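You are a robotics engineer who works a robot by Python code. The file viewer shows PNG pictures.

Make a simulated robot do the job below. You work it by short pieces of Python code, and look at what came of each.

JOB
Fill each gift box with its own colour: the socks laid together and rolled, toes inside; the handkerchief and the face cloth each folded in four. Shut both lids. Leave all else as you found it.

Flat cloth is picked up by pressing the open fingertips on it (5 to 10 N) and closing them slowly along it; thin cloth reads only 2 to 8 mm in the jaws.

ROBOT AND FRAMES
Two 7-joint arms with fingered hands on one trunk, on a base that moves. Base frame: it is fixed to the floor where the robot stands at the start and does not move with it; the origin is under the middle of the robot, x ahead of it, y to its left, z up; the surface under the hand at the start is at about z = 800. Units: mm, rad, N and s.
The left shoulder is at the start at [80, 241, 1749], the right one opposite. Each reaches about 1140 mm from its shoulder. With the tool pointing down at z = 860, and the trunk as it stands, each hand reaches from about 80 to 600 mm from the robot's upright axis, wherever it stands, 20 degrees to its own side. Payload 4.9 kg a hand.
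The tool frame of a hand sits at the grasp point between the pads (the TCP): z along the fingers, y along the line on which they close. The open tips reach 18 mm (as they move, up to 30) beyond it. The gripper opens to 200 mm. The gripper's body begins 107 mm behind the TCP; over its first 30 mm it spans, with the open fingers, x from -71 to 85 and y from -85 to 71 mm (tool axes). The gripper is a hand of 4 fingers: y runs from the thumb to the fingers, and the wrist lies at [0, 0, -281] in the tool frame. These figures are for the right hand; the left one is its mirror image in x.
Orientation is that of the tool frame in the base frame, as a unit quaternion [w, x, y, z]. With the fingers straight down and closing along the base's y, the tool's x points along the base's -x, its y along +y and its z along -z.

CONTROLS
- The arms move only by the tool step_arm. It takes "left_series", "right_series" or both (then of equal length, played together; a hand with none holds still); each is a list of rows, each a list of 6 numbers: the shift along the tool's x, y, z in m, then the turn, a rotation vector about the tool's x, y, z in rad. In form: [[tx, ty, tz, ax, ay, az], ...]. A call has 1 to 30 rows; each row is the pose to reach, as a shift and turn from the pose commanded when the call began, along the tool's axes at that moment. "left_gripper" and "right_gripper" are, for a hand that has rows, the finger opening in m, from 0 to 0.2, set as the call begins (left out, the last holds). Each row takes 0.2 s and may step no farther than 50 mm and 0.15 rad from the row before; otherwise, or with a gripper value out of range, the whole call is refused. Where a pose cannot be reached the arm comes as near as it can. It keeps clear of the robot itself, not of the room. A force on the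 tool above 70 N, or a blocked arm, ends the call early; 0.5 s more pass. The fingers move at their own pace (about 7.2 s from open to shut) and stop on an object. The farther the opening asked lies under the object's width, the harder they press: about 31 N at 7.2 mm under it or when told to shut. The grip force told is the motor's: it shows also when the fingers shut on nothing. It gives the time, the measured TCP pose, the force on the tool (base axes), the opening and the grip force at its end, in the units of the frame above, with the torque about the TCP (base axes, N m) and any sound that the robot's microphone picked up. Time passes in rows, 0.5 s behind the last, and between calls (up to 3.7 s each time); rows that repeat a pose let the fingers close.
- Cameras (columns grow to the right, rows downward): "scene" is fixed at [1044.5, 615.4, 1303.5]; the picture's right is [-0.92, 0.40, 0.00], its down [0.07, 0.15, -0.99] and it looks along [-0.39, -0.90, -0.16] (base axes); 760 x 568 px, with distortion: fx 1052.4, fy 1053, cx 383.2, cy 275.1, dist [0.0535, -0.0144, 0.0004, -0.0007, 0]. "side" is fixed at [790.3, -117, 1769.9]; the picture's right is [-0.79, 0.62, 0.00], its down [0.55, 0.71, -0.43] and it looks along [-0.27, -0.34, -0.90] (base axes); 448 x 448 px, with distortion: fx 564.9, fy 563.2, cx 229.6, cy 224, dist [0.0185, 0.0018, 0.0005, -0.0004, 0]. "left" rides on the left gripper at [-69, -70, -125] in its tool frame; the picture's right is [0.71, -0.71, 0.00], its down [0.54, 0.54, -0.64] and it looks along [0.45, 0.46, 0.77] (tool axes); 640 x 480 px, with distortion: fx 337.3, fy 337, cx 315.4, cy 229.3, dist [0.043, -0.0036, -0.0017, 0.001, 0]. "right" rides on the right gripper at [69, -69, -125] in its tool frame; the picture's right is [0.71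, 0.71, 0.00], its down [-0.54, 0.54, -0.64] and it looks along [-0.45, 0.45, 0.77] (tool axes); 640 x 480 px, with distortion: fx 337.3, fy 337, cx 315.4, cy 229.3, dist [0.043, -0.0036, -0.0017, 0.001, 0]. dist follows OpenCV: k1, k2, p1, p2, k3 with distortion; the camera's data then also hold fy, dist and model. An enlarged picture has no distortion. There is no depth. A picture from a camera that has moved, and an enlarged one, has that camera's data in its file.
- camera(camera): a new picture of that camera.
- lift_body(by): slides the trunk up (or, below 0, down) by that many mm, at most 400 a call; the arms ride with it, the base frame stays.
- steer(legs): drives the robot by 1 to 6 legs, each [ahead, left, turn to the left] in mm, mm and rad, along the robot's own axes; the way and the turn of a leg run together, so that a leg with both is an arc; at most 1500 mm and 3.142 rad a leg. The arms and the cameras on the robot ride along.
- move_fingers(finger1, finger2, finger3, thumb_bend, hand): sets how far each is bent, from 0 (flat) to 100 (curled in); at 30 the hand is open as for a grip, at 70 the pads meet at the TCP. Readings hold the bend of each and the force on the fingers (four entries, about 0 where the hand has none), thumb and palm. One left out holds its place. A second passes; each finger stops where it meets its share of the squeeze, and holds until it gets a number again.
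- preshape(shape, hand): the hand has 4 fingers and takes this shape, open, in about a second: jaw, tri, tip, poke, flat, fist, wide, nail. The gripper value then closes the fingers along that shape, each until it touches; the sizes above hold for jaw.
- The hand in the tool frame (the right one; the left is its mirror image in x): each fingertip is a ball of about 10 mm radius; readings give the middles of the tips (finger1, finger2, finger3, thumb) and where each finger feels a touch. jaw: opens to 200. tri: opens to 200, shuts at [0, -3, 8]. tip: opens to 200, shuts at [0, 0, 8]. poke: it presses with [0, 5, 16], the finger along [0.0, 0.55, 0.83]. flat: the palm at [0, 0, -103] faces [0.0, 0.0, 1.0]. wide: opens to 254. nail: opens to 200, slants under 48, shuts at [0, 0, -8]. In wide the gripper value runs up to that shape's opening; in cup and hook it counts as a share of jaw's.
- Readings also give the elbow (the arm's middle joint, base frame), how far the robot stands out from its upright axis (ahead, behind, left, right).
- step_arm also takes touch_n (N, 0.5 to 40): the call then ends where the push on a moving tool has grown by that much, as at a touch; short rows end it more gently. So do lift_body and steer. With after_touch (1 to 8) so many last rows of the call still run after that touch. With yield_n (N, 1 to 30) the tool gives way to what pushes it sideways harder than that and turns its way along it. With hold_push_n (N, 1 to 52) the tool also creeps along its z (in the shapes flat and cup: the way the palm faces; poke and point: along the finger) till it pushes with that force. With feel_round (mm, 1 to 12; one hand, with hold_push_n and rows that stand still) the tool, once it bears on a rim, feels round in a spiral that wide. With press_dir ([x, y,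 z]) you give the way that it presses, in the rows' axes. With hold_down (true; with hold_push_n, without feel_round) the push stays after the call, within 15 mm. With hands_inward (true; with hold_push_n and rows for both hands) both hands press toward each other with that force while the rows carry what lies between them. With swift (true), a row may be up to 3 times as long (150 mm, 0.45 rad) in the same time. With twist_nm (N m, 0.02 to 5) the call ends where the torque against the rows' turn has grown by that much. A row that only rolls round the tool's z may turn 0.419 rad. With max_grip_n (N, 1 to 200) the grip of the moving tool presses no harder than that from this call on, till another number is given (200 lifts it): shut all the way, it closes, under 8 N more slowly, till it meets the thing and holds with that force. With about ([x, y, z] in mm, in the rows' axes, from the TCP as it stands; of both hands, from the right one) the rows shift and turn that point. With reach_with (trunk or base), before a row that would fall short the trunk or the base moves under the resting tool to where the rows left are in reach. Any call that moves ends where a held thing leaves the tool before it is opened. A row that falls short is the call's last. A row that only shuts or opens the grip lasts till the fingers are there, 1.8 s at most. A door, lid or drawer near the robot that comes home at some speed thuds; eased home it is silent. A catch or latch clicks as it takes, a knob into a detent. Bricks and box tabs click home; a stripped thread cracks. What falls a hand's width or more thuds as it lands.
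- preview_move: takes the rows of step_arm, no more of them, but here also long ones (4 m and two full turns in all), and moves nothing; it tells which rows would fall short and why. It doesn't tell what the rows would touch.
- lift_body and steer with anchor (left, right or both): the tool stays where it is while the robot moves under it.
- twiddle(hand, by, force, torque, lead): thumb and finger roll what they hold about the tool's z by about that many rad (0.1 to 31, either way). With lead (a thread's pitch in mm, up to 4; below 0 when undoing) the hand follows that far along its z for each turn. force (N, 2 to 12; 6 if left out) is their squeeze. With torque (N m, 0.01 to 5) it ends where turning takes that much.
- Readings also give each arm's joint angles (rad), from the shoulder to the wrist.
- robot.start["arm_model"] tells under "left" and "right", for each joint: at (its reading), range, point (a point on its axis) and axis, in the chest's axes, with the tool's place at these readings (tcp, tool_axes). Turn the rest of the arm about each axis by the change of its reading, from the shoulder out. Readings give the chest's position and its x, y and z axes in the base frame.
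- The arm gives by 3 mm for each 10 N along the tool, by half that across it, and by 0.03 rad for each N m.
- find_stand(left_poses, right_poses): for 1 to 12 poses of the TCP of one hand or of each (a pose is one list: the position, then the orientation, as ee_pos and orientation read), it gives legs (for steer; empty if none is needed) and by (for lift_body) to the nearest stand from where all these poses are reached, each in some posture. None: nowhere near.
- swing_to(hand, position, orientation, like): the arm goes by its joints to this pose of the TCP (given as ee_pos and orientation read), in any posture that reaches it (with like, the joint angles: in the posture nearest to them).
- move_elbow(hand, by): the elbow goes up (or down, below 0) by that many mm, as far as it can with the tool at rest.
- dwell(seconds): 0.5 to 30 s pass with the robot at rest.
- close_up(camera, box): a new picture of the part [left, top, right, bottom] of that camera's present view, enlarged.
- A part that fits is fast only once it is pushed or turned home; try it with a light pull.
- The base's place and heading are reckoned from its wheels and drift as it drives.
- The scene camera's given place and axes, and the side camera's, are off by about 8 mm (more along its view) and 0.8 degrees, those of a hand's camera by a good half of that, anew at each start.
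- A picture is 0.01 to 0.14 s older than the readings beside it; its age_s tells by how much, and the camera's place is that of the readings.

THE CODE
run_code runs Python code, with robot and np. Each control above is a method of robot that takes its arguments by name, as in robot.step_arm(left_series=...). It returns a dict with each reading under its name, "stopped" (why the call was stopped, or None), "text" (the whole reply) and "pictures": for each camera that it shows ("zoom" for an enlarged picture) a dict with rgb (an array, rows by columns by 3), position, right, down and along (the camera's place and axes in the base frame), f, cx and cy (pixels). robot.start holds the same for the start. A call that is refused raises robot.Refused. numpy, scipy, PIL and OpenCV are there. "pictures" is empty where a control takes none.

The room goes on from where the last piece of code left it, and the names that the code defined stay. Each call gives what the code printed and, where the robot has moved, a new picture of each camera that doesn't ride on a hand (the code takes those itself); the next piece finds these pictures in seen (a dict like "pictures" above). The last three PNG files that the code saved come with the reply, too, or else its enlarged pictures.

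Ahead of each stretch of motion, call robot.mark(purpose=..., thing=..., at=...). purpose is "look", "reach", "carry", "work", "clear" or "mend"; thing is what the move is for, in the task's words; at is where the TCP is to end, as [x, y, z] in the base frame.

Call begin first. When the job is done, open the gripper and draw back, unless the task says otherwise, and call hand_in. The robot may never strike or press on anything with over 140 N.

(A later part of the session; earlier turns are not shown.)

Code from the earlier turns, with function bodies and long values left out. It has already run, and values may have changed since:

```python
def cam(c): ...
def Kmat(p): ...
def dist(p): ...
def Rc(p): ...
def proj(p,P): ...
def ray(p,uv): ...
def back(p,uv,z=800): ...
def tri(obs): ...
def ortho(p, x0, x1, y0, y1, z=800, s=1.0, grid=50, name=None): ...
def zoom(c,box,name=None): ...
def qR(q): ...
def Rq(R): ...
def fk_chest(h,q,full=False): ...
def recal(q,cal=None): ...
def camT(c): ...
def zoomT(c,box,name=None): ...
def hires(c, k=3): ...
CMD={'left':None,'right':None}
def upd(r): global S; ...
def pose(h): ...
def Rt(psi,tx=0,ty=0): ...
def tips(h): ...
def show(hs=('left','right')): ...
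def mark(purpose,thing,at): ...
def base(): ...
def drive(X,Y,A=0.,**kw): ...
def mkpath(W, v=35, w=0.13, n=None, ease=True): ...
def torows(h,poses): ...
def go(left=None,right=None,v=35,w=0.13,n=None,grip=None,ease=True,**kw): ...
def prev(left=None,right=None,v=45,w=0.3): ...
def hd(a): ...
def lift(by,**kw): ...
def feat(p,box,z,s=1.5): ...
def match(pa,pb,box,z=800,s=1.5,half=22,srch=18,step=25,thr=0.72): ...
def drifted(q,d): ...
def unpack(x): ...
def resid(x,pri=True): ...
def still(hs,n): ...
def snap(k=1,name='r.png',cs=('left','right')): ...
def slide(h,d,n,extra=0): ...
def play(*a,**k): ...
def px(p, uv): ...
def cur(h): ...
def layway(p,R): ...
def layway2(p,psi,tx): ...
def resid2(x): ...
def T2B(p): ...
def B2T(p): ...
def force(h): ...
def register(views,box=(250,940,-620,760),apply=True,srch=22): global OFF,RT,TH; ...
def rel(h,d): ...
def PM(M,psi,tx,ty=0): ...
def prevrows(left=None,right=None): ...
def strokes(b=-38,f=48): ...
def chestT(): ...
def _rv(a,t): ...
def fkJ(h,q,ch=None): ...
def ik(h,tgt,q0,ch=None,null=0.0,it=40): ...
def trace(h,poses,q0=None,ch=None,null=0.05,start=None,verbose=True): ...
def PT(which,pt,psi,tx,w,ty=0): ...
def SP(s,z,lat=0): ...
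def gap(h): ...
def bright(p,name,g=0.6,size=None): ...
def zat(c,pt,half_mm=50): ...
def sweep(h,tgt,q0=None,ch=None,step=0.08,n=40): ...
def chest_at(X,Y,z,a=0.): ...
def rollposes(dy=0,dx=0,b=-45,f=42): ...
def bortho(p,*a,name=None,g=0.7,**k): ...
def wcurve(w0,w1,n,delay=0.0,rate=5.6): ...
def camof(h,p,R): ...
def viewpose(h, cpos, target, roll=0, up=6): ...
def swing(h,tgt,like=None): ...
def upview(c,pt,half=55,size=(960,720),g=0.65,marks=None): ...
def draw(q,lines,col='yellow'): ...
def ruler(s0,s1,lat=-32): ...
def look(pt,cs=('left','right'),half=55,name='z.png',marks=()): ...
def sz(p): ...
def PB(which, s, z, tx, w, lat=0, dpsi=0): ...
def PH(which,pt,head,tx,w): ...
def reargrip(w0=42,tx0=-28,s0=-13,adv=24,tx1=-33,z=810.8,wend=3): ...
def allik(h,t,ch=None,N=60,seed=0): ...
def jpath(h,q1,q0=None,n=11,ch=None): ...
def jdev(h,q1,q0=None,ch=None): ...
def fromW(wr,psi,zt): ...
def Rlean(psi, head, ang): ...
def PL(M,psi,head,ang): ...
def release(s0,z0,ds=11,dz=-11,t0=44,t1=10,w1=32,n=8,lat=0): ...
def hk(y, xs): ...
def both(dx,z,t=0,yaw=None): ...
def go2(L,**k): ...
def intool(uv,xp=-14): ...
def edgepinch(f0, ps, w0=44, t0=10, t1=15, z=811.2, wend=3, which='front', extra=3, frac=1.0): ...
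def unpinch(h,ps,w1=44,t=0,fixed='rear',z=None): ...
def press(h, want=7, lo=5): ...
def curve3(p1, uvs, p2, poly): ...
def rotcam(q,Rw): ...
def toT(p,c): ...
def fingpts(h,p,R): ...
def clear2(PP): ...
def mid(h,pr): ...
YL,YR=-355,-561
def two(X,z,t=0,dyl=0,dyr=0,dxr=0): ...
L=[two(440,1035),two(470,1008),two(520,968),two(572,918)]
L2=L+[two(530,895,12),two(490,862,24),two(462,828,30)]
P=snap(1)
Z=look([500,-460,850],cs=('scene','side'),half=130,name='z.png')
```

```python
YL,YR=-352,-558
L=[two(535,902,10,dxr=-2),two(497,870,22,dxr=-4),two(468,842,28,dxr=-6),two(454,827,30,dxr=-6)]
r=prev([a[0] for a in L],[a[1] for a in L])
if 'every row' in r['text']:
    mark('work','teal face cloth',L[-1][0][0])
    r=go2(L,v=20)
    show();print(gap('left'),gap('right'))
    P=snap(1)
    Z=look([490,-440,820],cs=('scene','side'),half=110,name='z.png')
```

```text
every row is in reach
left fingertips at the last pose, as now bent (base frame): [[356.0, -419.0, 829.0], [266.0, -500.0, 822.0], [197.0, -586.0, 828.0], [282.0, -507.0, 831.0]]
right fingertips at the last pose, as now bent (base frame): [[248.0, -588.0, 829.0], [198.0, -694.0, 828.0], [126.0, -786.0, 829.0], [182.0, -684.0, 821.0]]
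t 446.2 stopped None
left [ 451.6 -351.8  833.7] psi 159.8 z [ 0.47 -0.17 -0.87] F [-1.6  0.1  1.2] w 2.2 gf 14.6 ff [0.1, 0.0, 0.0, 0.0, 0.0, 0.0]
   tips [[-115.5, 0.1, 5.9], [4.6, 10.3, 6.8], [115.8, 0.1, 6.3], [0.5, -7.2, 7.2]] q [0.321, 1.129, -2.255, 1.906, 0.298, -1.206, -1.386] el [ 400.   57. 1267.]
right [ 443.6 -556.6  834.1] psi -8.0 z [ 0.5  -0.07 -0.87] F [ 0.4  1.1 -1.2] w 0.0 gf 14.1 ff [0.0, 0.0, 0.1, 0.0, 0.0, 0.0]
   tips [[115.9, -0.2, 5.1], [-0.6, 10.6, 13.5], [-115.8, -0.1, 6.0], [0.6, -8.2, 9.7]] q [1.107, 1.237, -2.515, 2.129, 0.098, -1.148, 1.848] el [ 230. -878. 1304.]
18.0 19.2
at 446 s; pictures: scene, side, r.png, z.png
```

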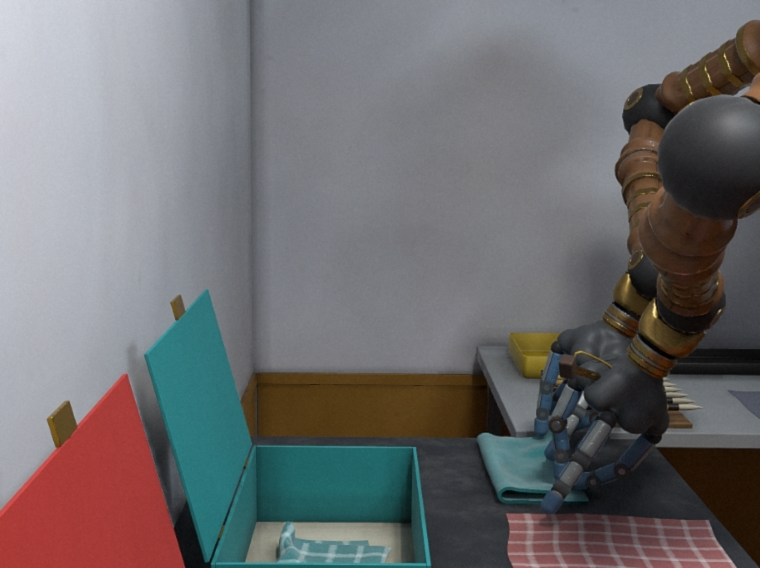

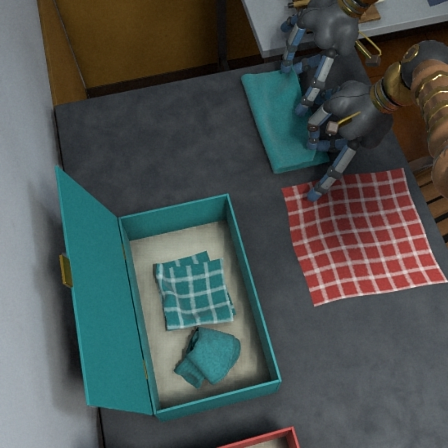

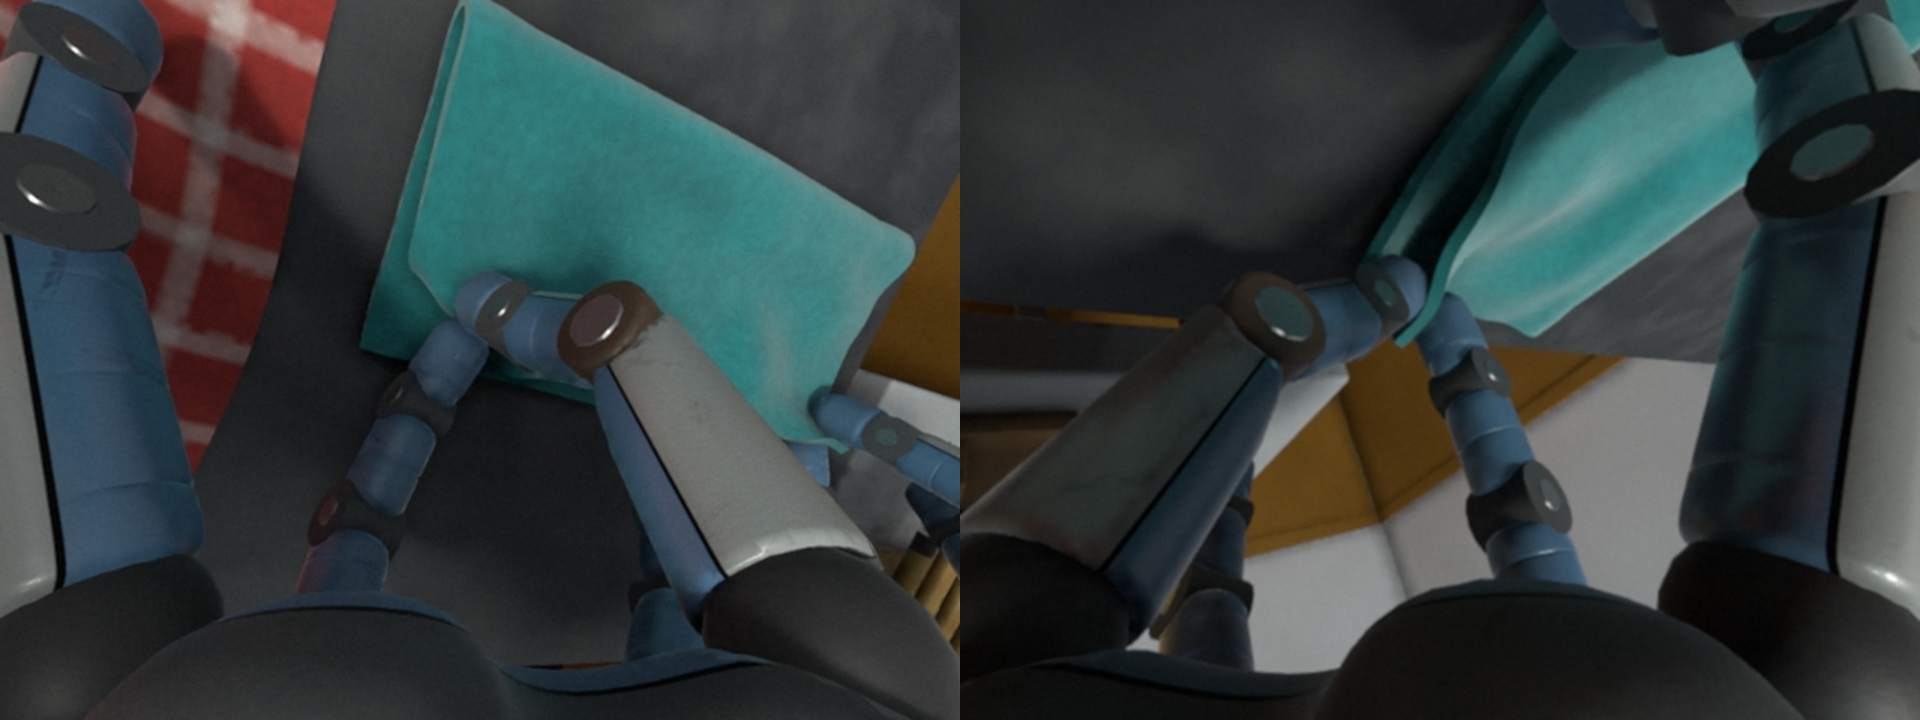

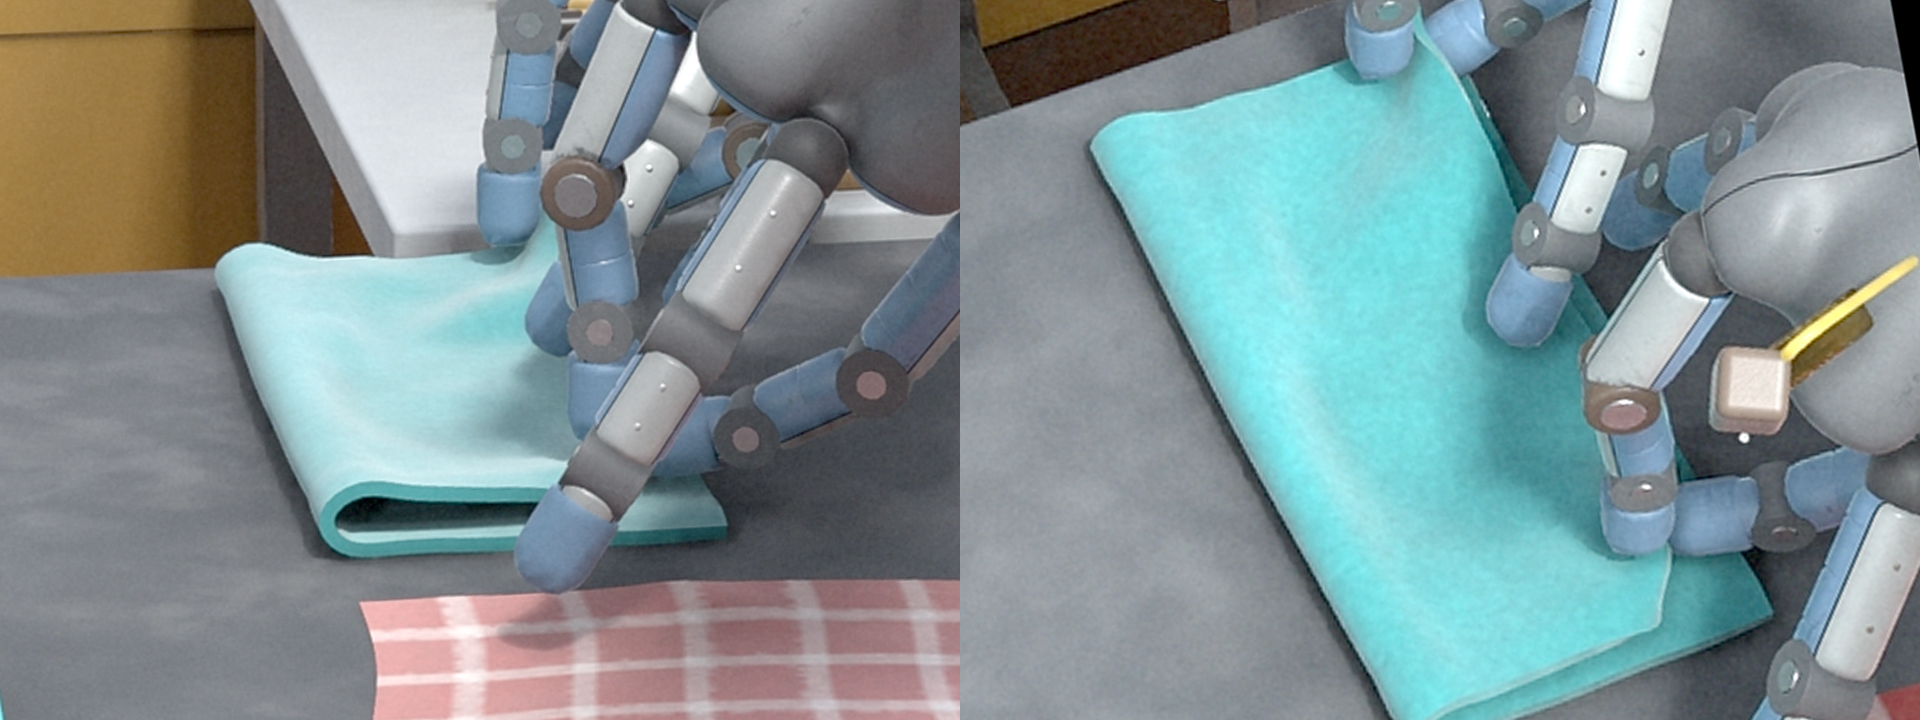

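```python
Z7=look([452,-345,815],cs=('side','scene'),half=32,name='z.png')
Z8=look([452,-350,815],cs=('left','right'),half=40,name='z2.png')
```

```text
at 446 s; pictures: z.png, z2.png
```

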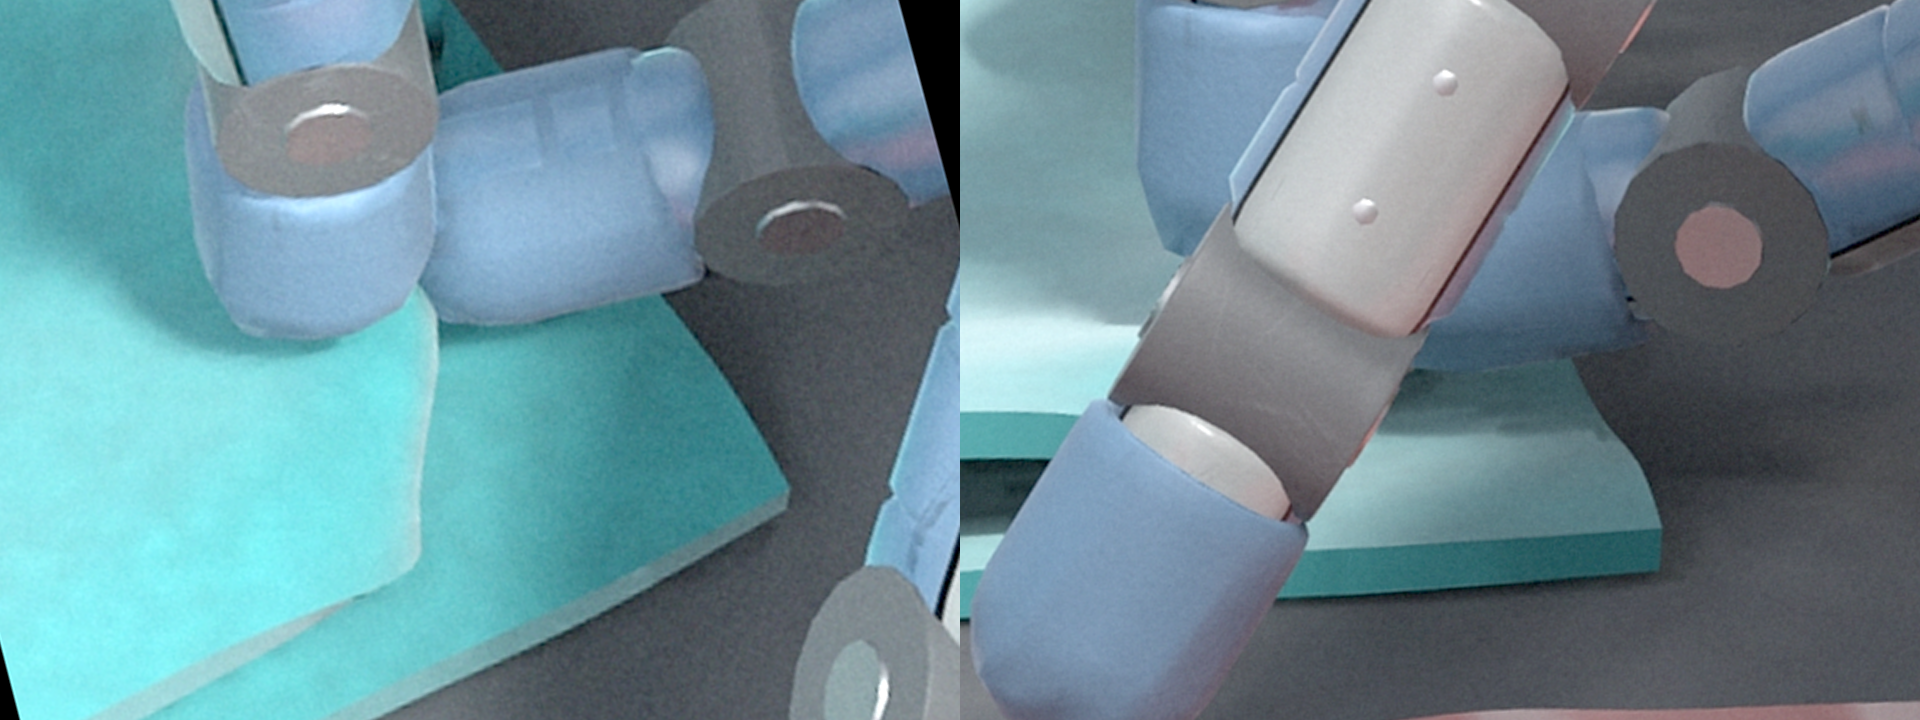

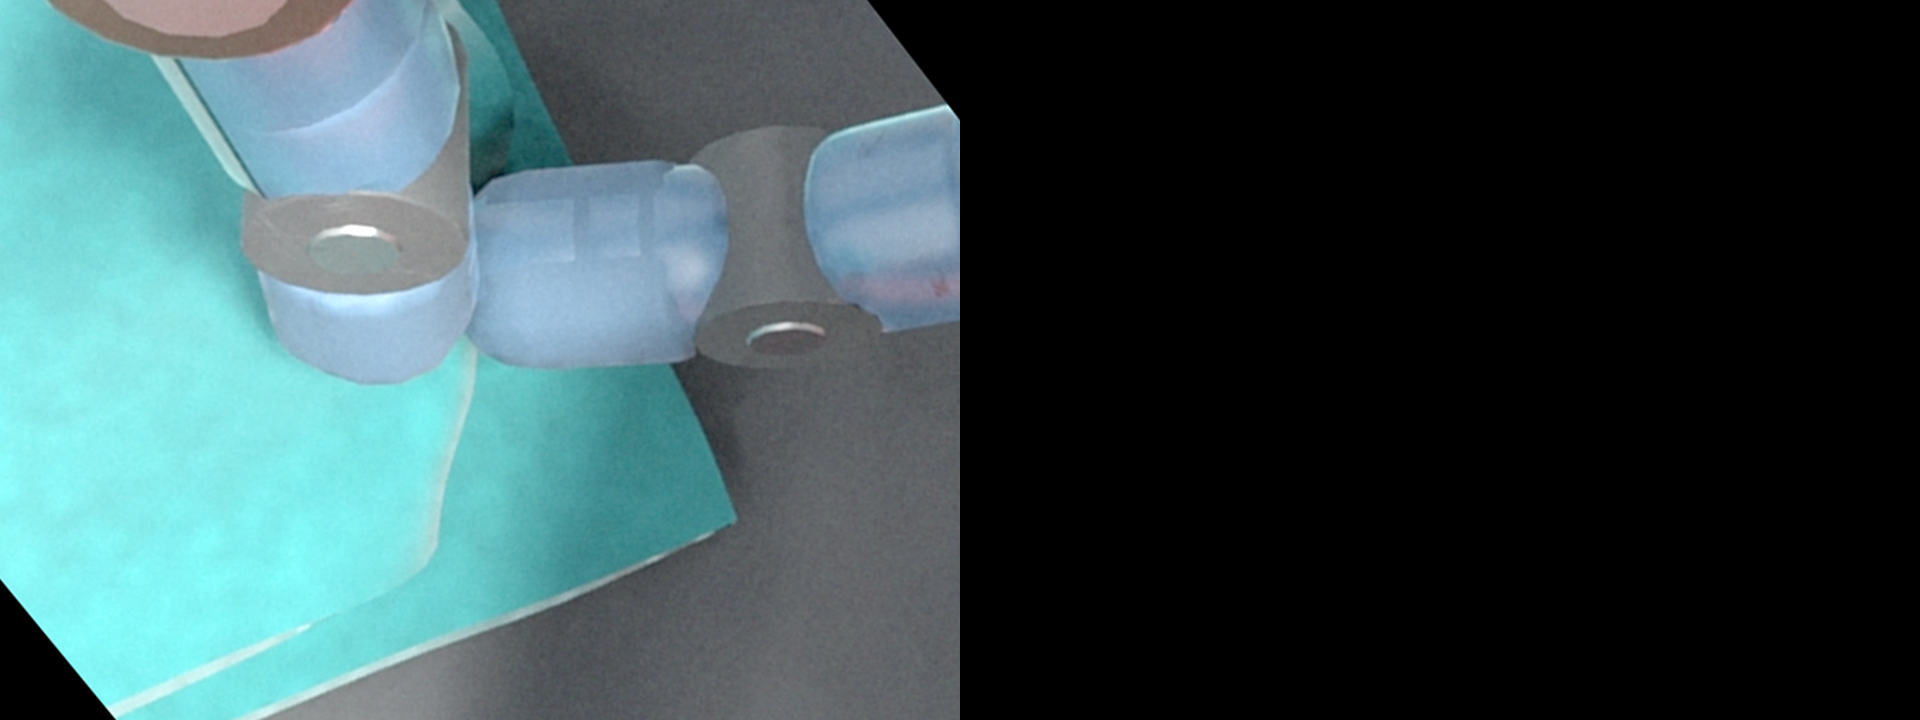

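```python
W1=[PM([448,-558,828],-8,-30),PM([446,-558,831],-8,-29)]
rows=mkpath({'right':W1},n=6,ease=False)['right']
W2=[PM([430,-560,840],-8,-28),PM([418,-590,885],-8,-24),PM([410,-690,985],0,-10)]
CMDs=CMD['right']
mark('clear','teal face cloth',W2[-1][0])
r=play({'right':rows},{'right':36})
PP=mkpath({'right':W2},30);PP['left']=[cur('left')]*len(PP['right']);print(clear2(PP))
if min(clear2(PP))>28:
    r=go(right=W2,v=30)
show();print(gap('left'),gap('right'))
Z=look([490,-440,820],cs=('scene','side'),half=110,name='z.png')
```

```text
[31, 37, 45, 55, 76, 102, 130, 148, 156]
t 450.5 stopped None
left [ 451.5 -351.9  834. ] psi 159.8 z [ 0.47 -0.17 -0.87] F [-1.2  0.3  0.6] w 2.2 gf 14.2 ff [0.0, 0.1, 0.0, 0.0, 0.1, 0.0]
   tips [[-115.5, 0.1, 5.9], [4.6, 10.3, 6.8], [115.8, 0.1, 6.3], [0.5, -7.2, 7.2]] q [0.323, 1.131, -2.255, 1.908, 0.3, -1.206, -1.388] el [ 400.   57. 1267.]
right [ 409.  -690.   993.8] psi 0.0 z [ 0.18  0.   -0.98] F [ 2.4  1.3 -0.4] w 37.1 gf 0.1 ff [0.0, 0.1, 0.1, 0.1, 0.0, 0.0]
   tips [[144.5, -0.9, -10.8], [-0.1, 28.0, 7.9], [-146.0, 0.2, -12.3], [-0.3, -27.1, 9.4]] q [1.323, 1.756, -2.299, 2.3, 0.974, -0.834, 1.185] el [ 164. -945. 1537.]
18.0 55.1
at 451 s; pictures: scene, side, z.png
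```

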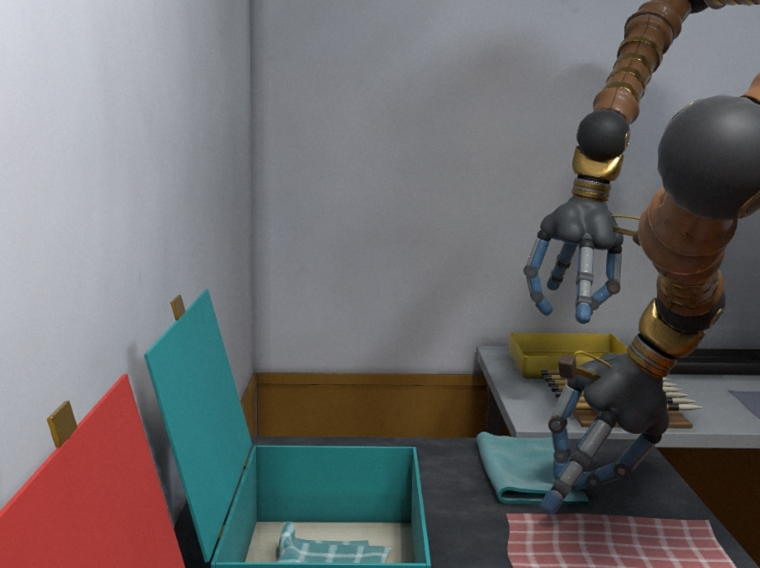

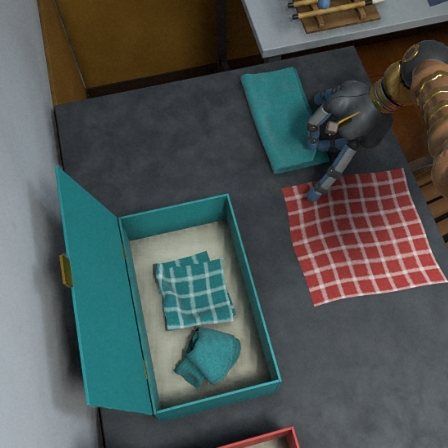

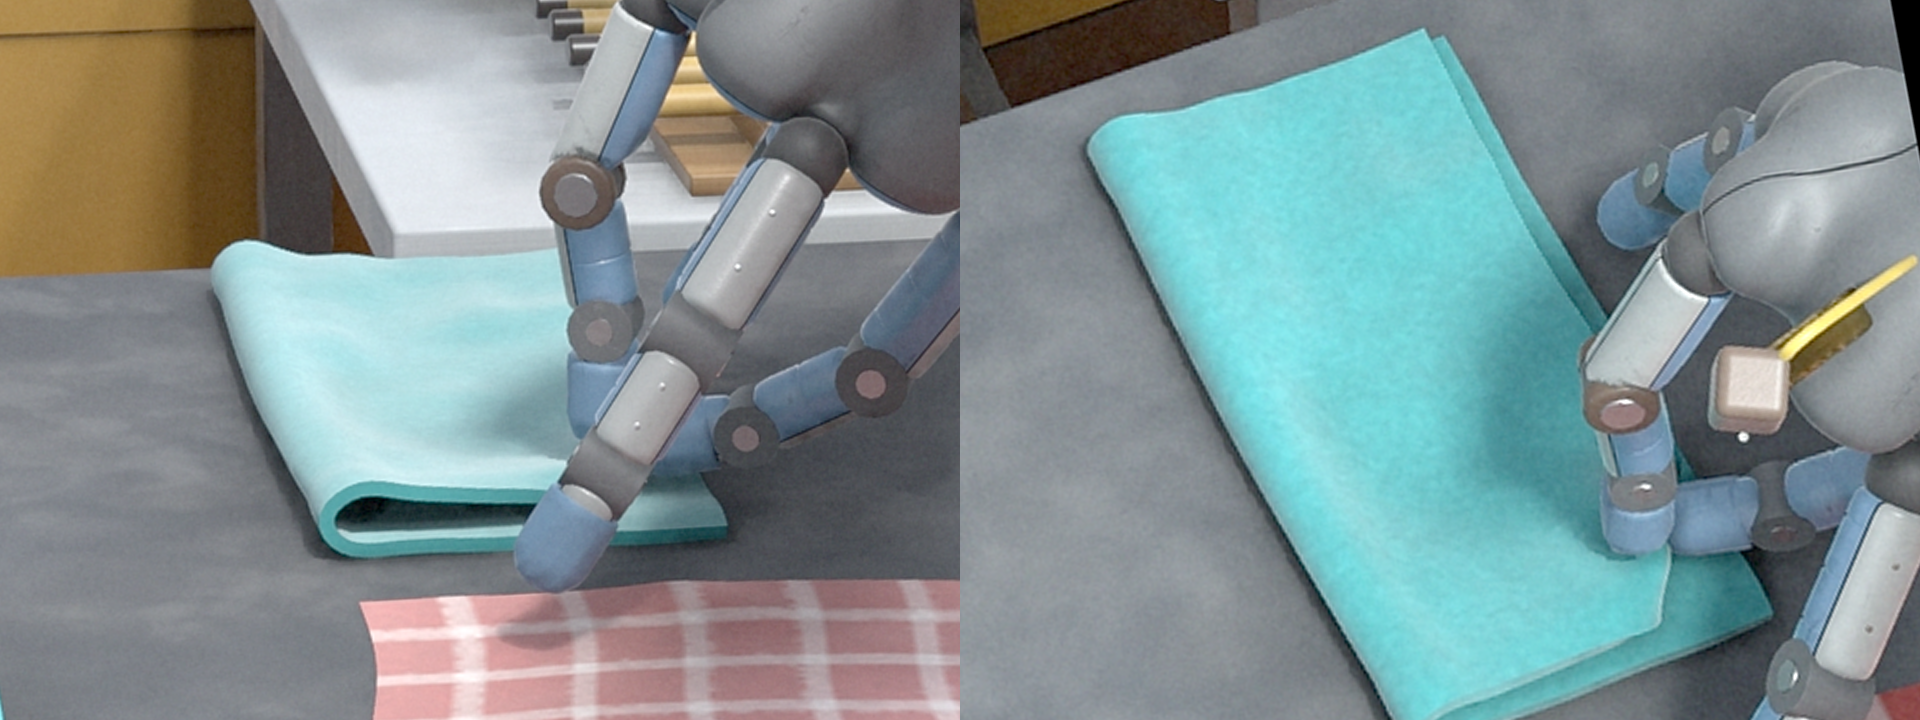

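```python
W=[PM([455,-353,843],-200,18),PM([456,-353,848],-205,-8)]
mark('mend','teal face cloth',W[-1][0])
r=go(left=W,v=15,w=0.12)
show(['left']);print(gap('left'))
Z=look([455,-350,825],cs=('scene','side'),half=55,name='z.png')
```

```text
t 452.6 stopped None
left [ 456.3 -353.5  856.2] psi 155.2 z [-0.13  0.05 -0.99] F [ 0.9 -0.  -1.6] w 2.2 gf 14.2 ff [0.1, 0.0, 0.0, 0.0, 0.0, 0.1]
   tips [[-115.5, 0.1, 5.9], [4.6, 10.3, 6.8], [115.8, 0.1, 6.3], [0.5, -7.2, 7.2]] q [0.173, 1.267, -2.046, 1.571, 1.365, -1.175, -2.089] el [ 4.380e+02 -1.000e+00  1.329e+03]
18.0
at 453 s; pictures: scene, side, z.png
```

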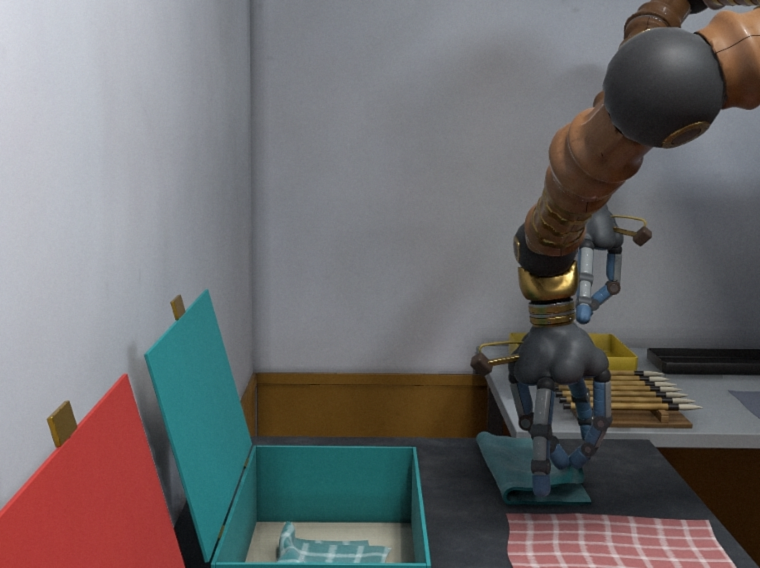

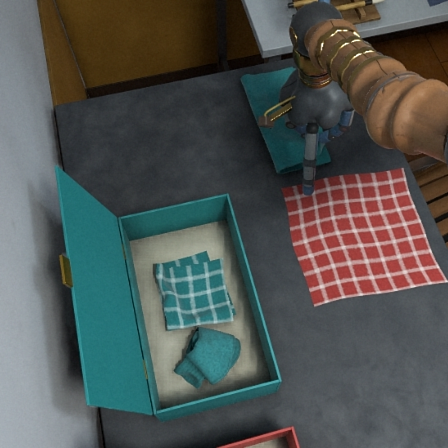

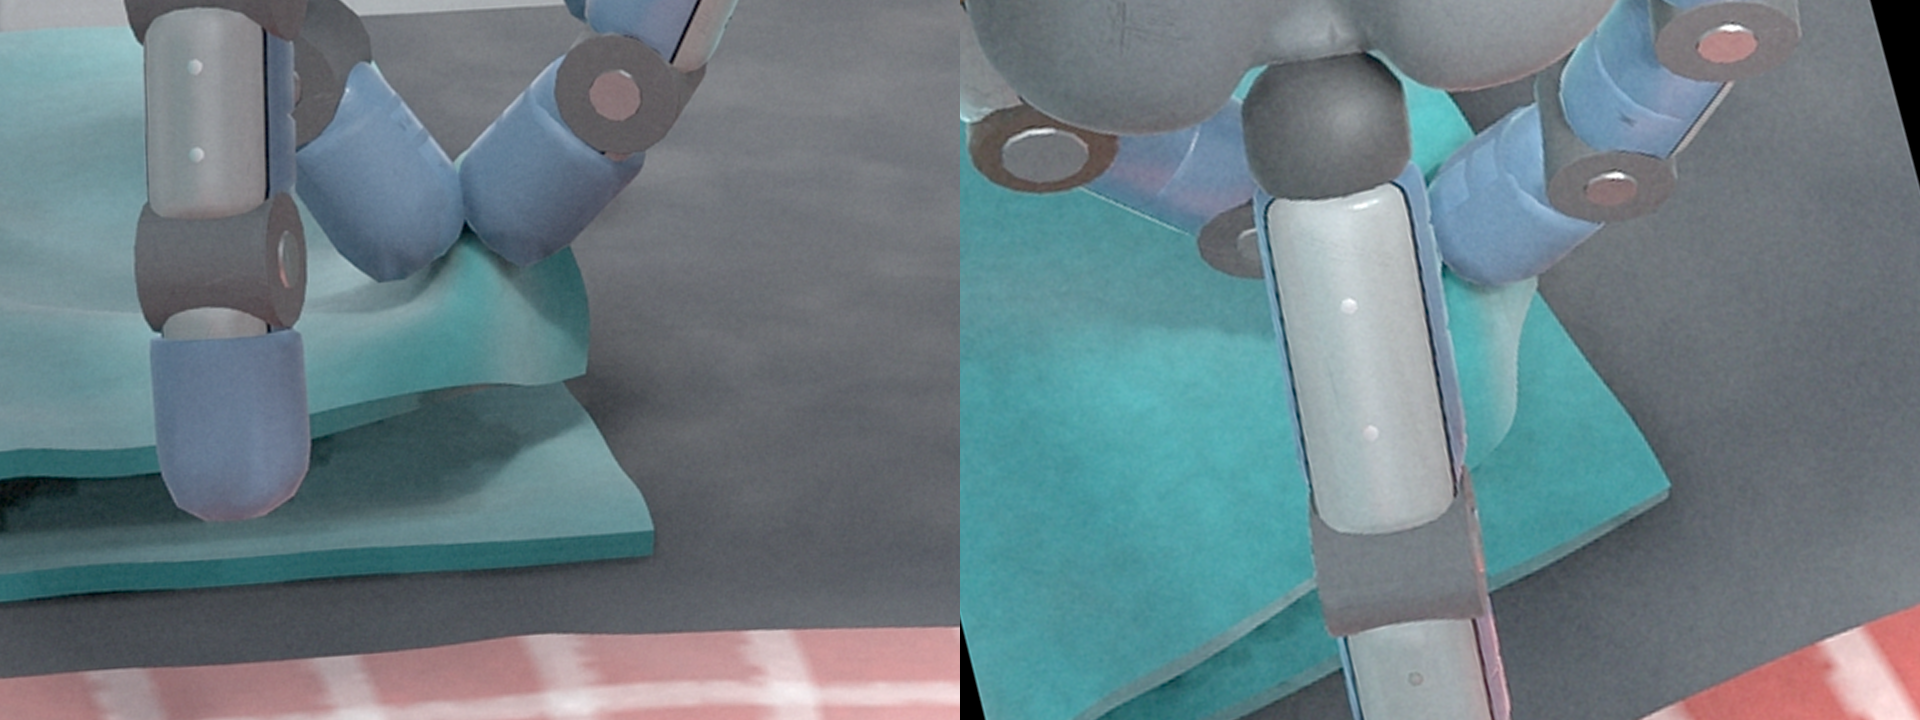

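```python
W=[PM([444,-349,838],-205,-18),PM([442,-348,829],-205,-20),PM([447,-350,822],-205,-14),PM([452,-352,818],-205,-4)]
r=go(left=W,v=8,w=0.08)
show(['left']);print(gap('left'),tips('left').round())
Z=look([455,-350,815],cs=('scene','side'),half=45,name='z.png')
```

```text
stopped in row 4 (left hand): the held thing left the tool; the commanded pose is now the measured one
t 453.7 stopped stopped in row 4 (left hand): the held thing left the tool; the commanded pose is now the measured one
left [ 445.5 -348.8  840.7] psi 155.2 z [-0.3   0.13 -0.95] F [-0.5 -0.  -1.1] w 0.0 gf 0.1 ff [0.0, 0.0, 0.1, 0.1, 0.1, 0.0]
   tips [[-143.2, -0.6, -11.4], [1.9, 9.4, 8.6], [142.5, 0.8, -10.3], [-0.1, -6.7, 8.9]] q [0.106, 1.211, -2.004, 1.381, 1.546, -1.293, -2.26] el [ 431.  -30. 1307.]
16.2 [[ 510. -221.  850.]
 [ 434. -346.  836.]
 [ 388. -479.  852.]
 [ 449. -350.  830.]]
at 454 s; pictures: scene, side, z.png
```

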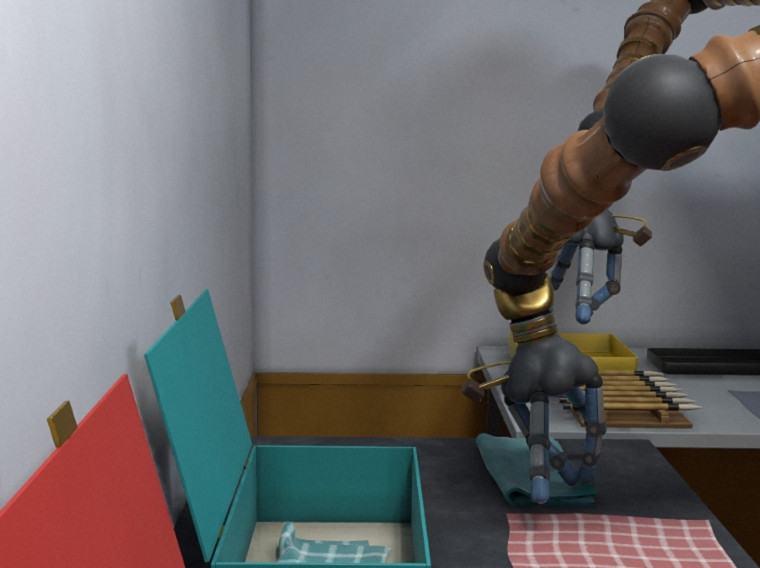

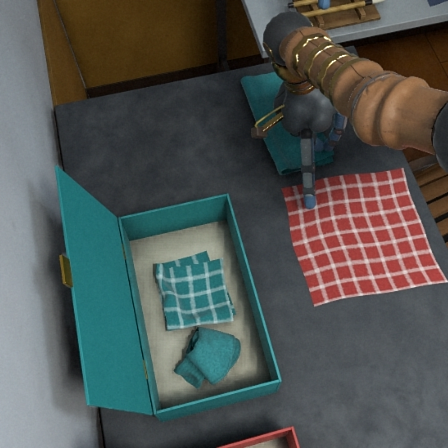

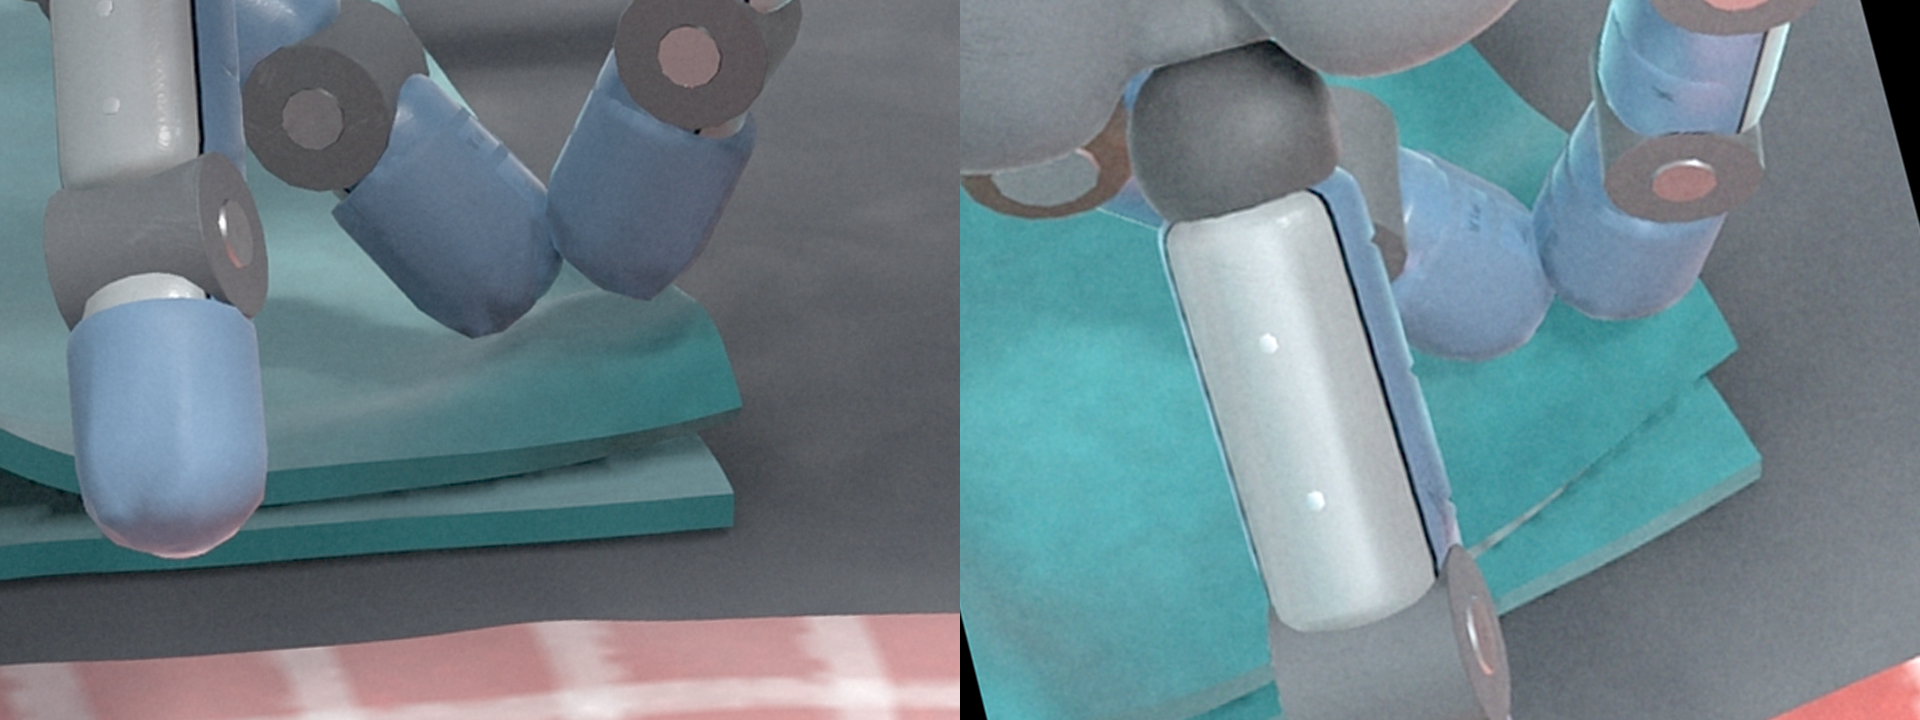

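```python
W=[PM([446,-352,868],-203,-14),PM([470,-400,905],-150,-4),PM([492,-450,905],-90,0)]
PP=mkpath({'left':W},35,0.14);PP['right']=[cur('right')]*len(PP['left']);print(clear2(PP))
if min(clear2(PP))>35:
    mark('reach','teal face cloth',W[-1][0])
    r=go(left=W,v=35,w=0.14,grip={'left':56})
    show(['left'])
    P=snap(3)
    a=bortho(P['left'],400,590,-610,-290,z=808,s=3,grid=25,name='o.png')
    Z=look([490,-450,815],cs=('scene','side'),half=110,name='z.png')
```

```text
[117, 103, 100, 99, 102, 109, 120, 129, 118, 108, 100, 94, 91, 91, 92, 95, 95]
t 457.9 stopped None
left [ 492.  -449.7  913.4] psi -89.9 z [ 0.  0. -1.] F [-0.9  1.9  1.6] w 55.8 gf 0.0 ff [0.0, 0.1, 0.0, 0.0, 0.1, 0.0]
   tips [[-146.2, 0.7, -12.9], [0.1, 37.7, 8.4], [146.2, -0.2, -12.9], [0.1, -37.8, 8.4]] q [0.063, 1.196, -1.801, 1.511, 1.196, -1.333, -0.04] el [ 432.  -51. 1308.]
at 458 s; pictures: scene, side, r.png, o.png, z.png
```

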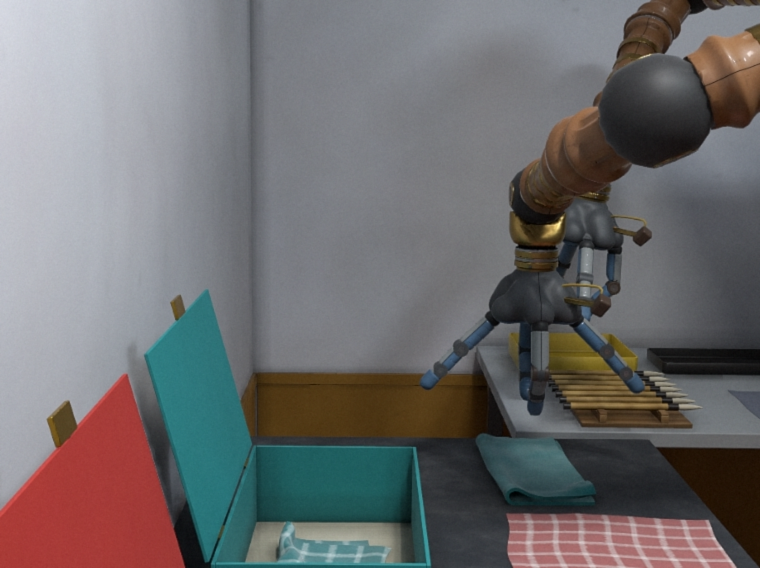

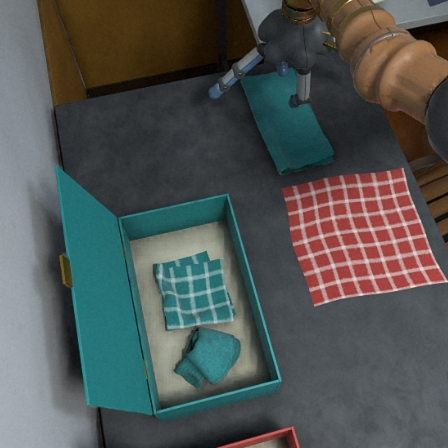

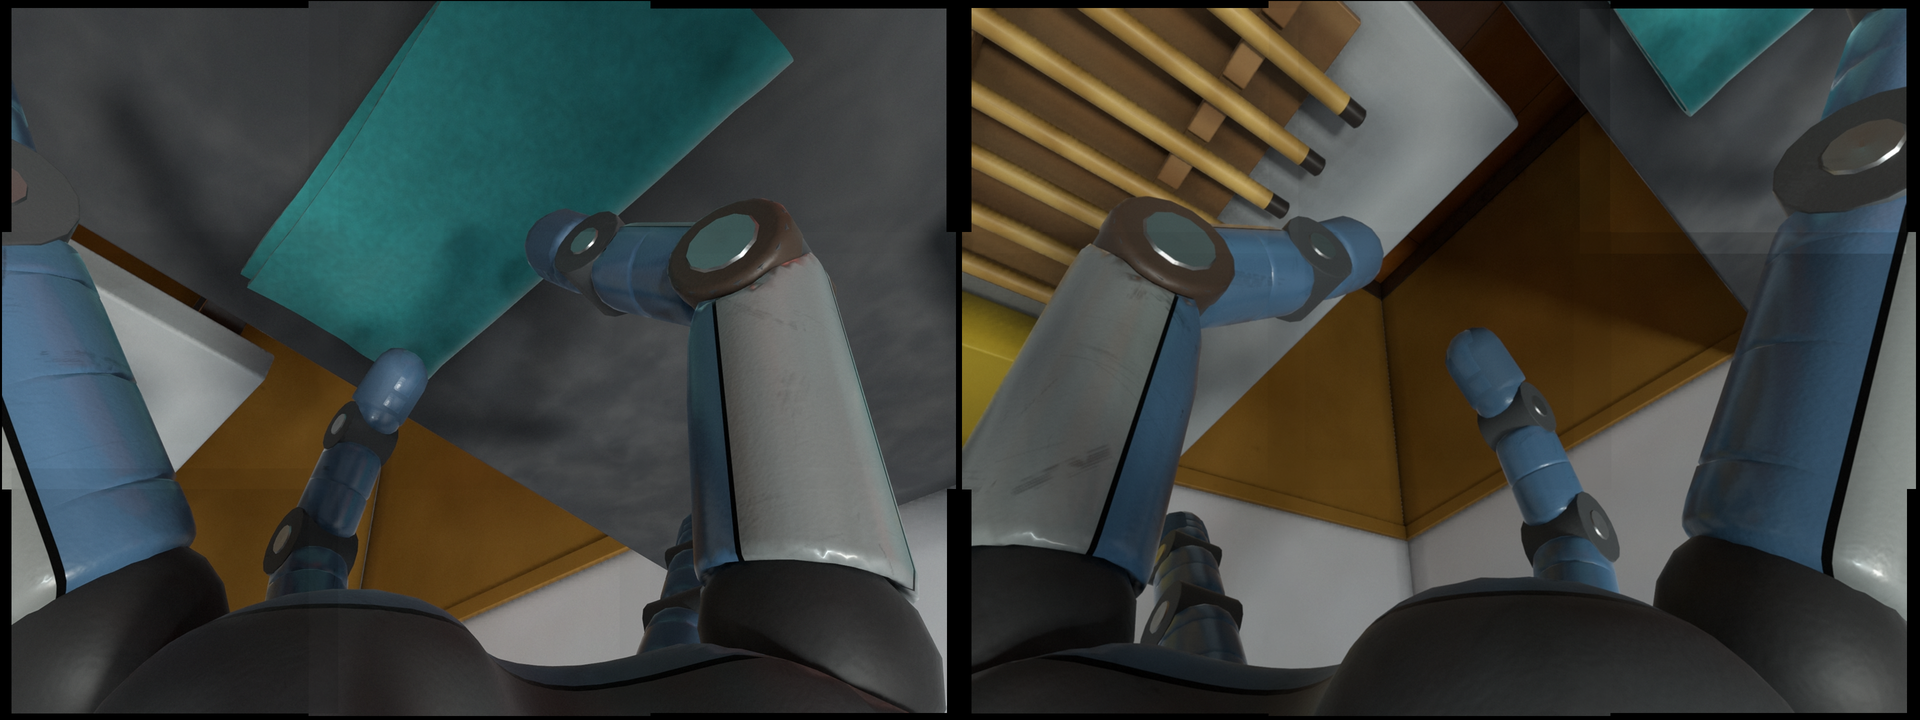

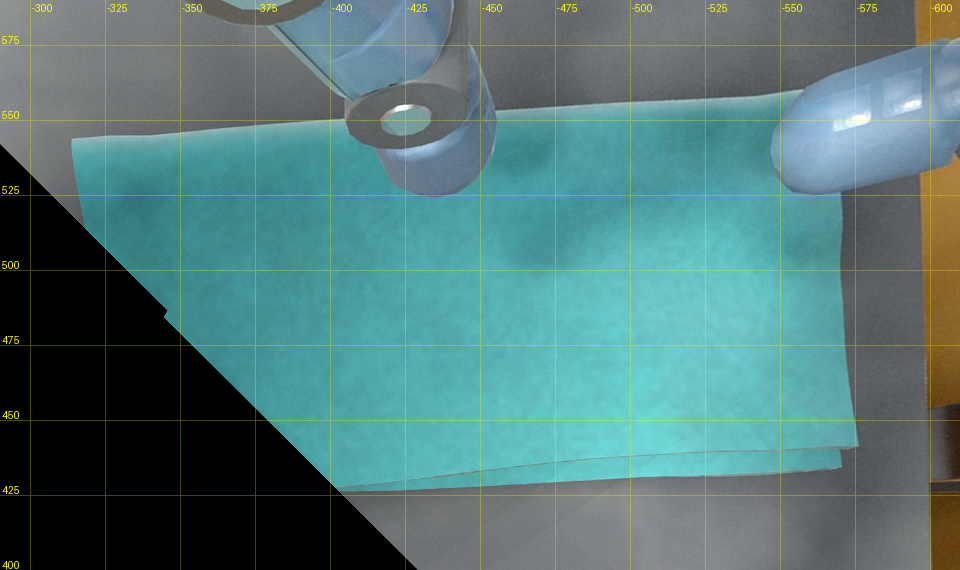

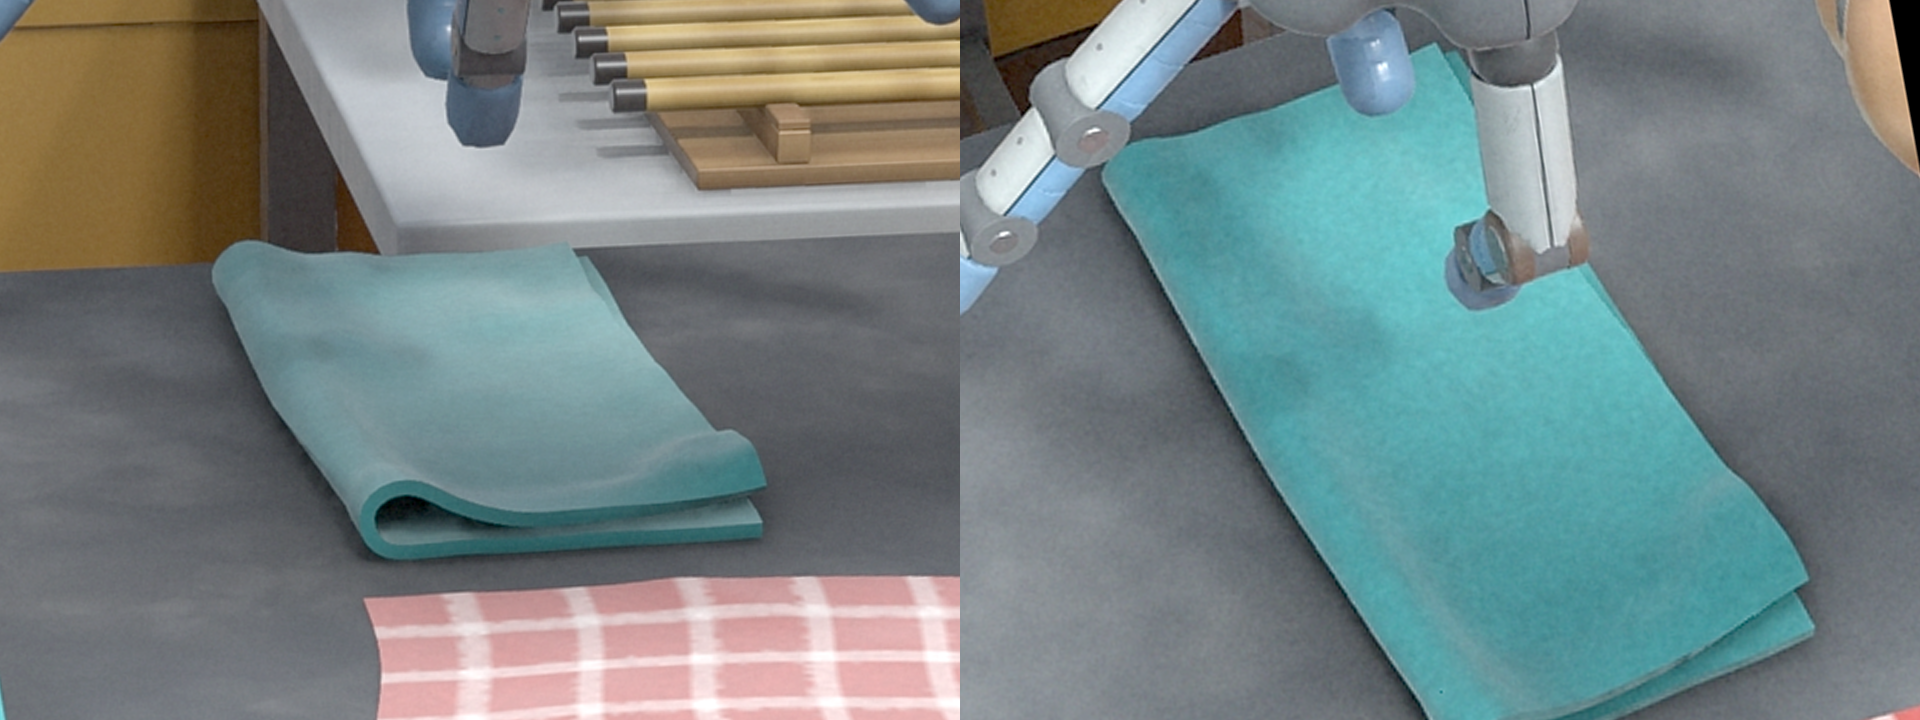

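```python
Gc=np.array([493,-448,812.])
W=[PM(Gc+[0,0,22],-87,0),PM(Gc,-87,0)]
mark('reach','teal face cloth',W[-1][0])
r=go(left=W,v=22)
print(force('left'));print(press('left',8,6))
show(['left'])
r=play(still(['left'],13),{'left':0},hold_push_n=8)
show(['left']);print(gap('left'))
Z=look([490,-450,815],cs=('scene','left'),half=75,name='z.png')
```

```text
!! off left 3.4
[0.2057882 0.5269262 7.6      ]
7.599999999999998
t 459.5 stopped None
left [ 493.  -448.1  823.4] psi -87.2 z [-0. -0. -1.] F [0.2 0.5 7.6] w 56.9 gf 0.1 ff [0.0, 0.1, 0.1, 0.1, 0.0, 0.0]
   tips [[-146.2, 0.7, -12.9], [0.2, 36.7, 8.8], [146.2, -0.2, -12.9], [0.1, -37.8, 8.4]] q [0.016, 1.091, -1.85, 1.335, 1.138, -1.216, -0.063] el [ 410.  -71. 1265.]
t 464.2 stopped None
left [ 493.3 -448.1  823.3] psi -87.2 z [ 0.  0. -1.] F [1.6 1.1 8. ] w 7.6 gf 14.3 ff [0.0, 0.1, 0.0, 0.0, 0.0, 0.0]
   tips [[-114.9, -0.7, 6.2], [0.9, 14.8, 8.3], [116.2, 0.1, 6.7], [0.2, -10.1, 8.0]] q [0.017, 1.091, -1.848, 1.339, 1.136, -1.218, -0.061] el [ 410.  -71. 1264.]
24.9
at 464 s; pictures: scene, side, z.png
```

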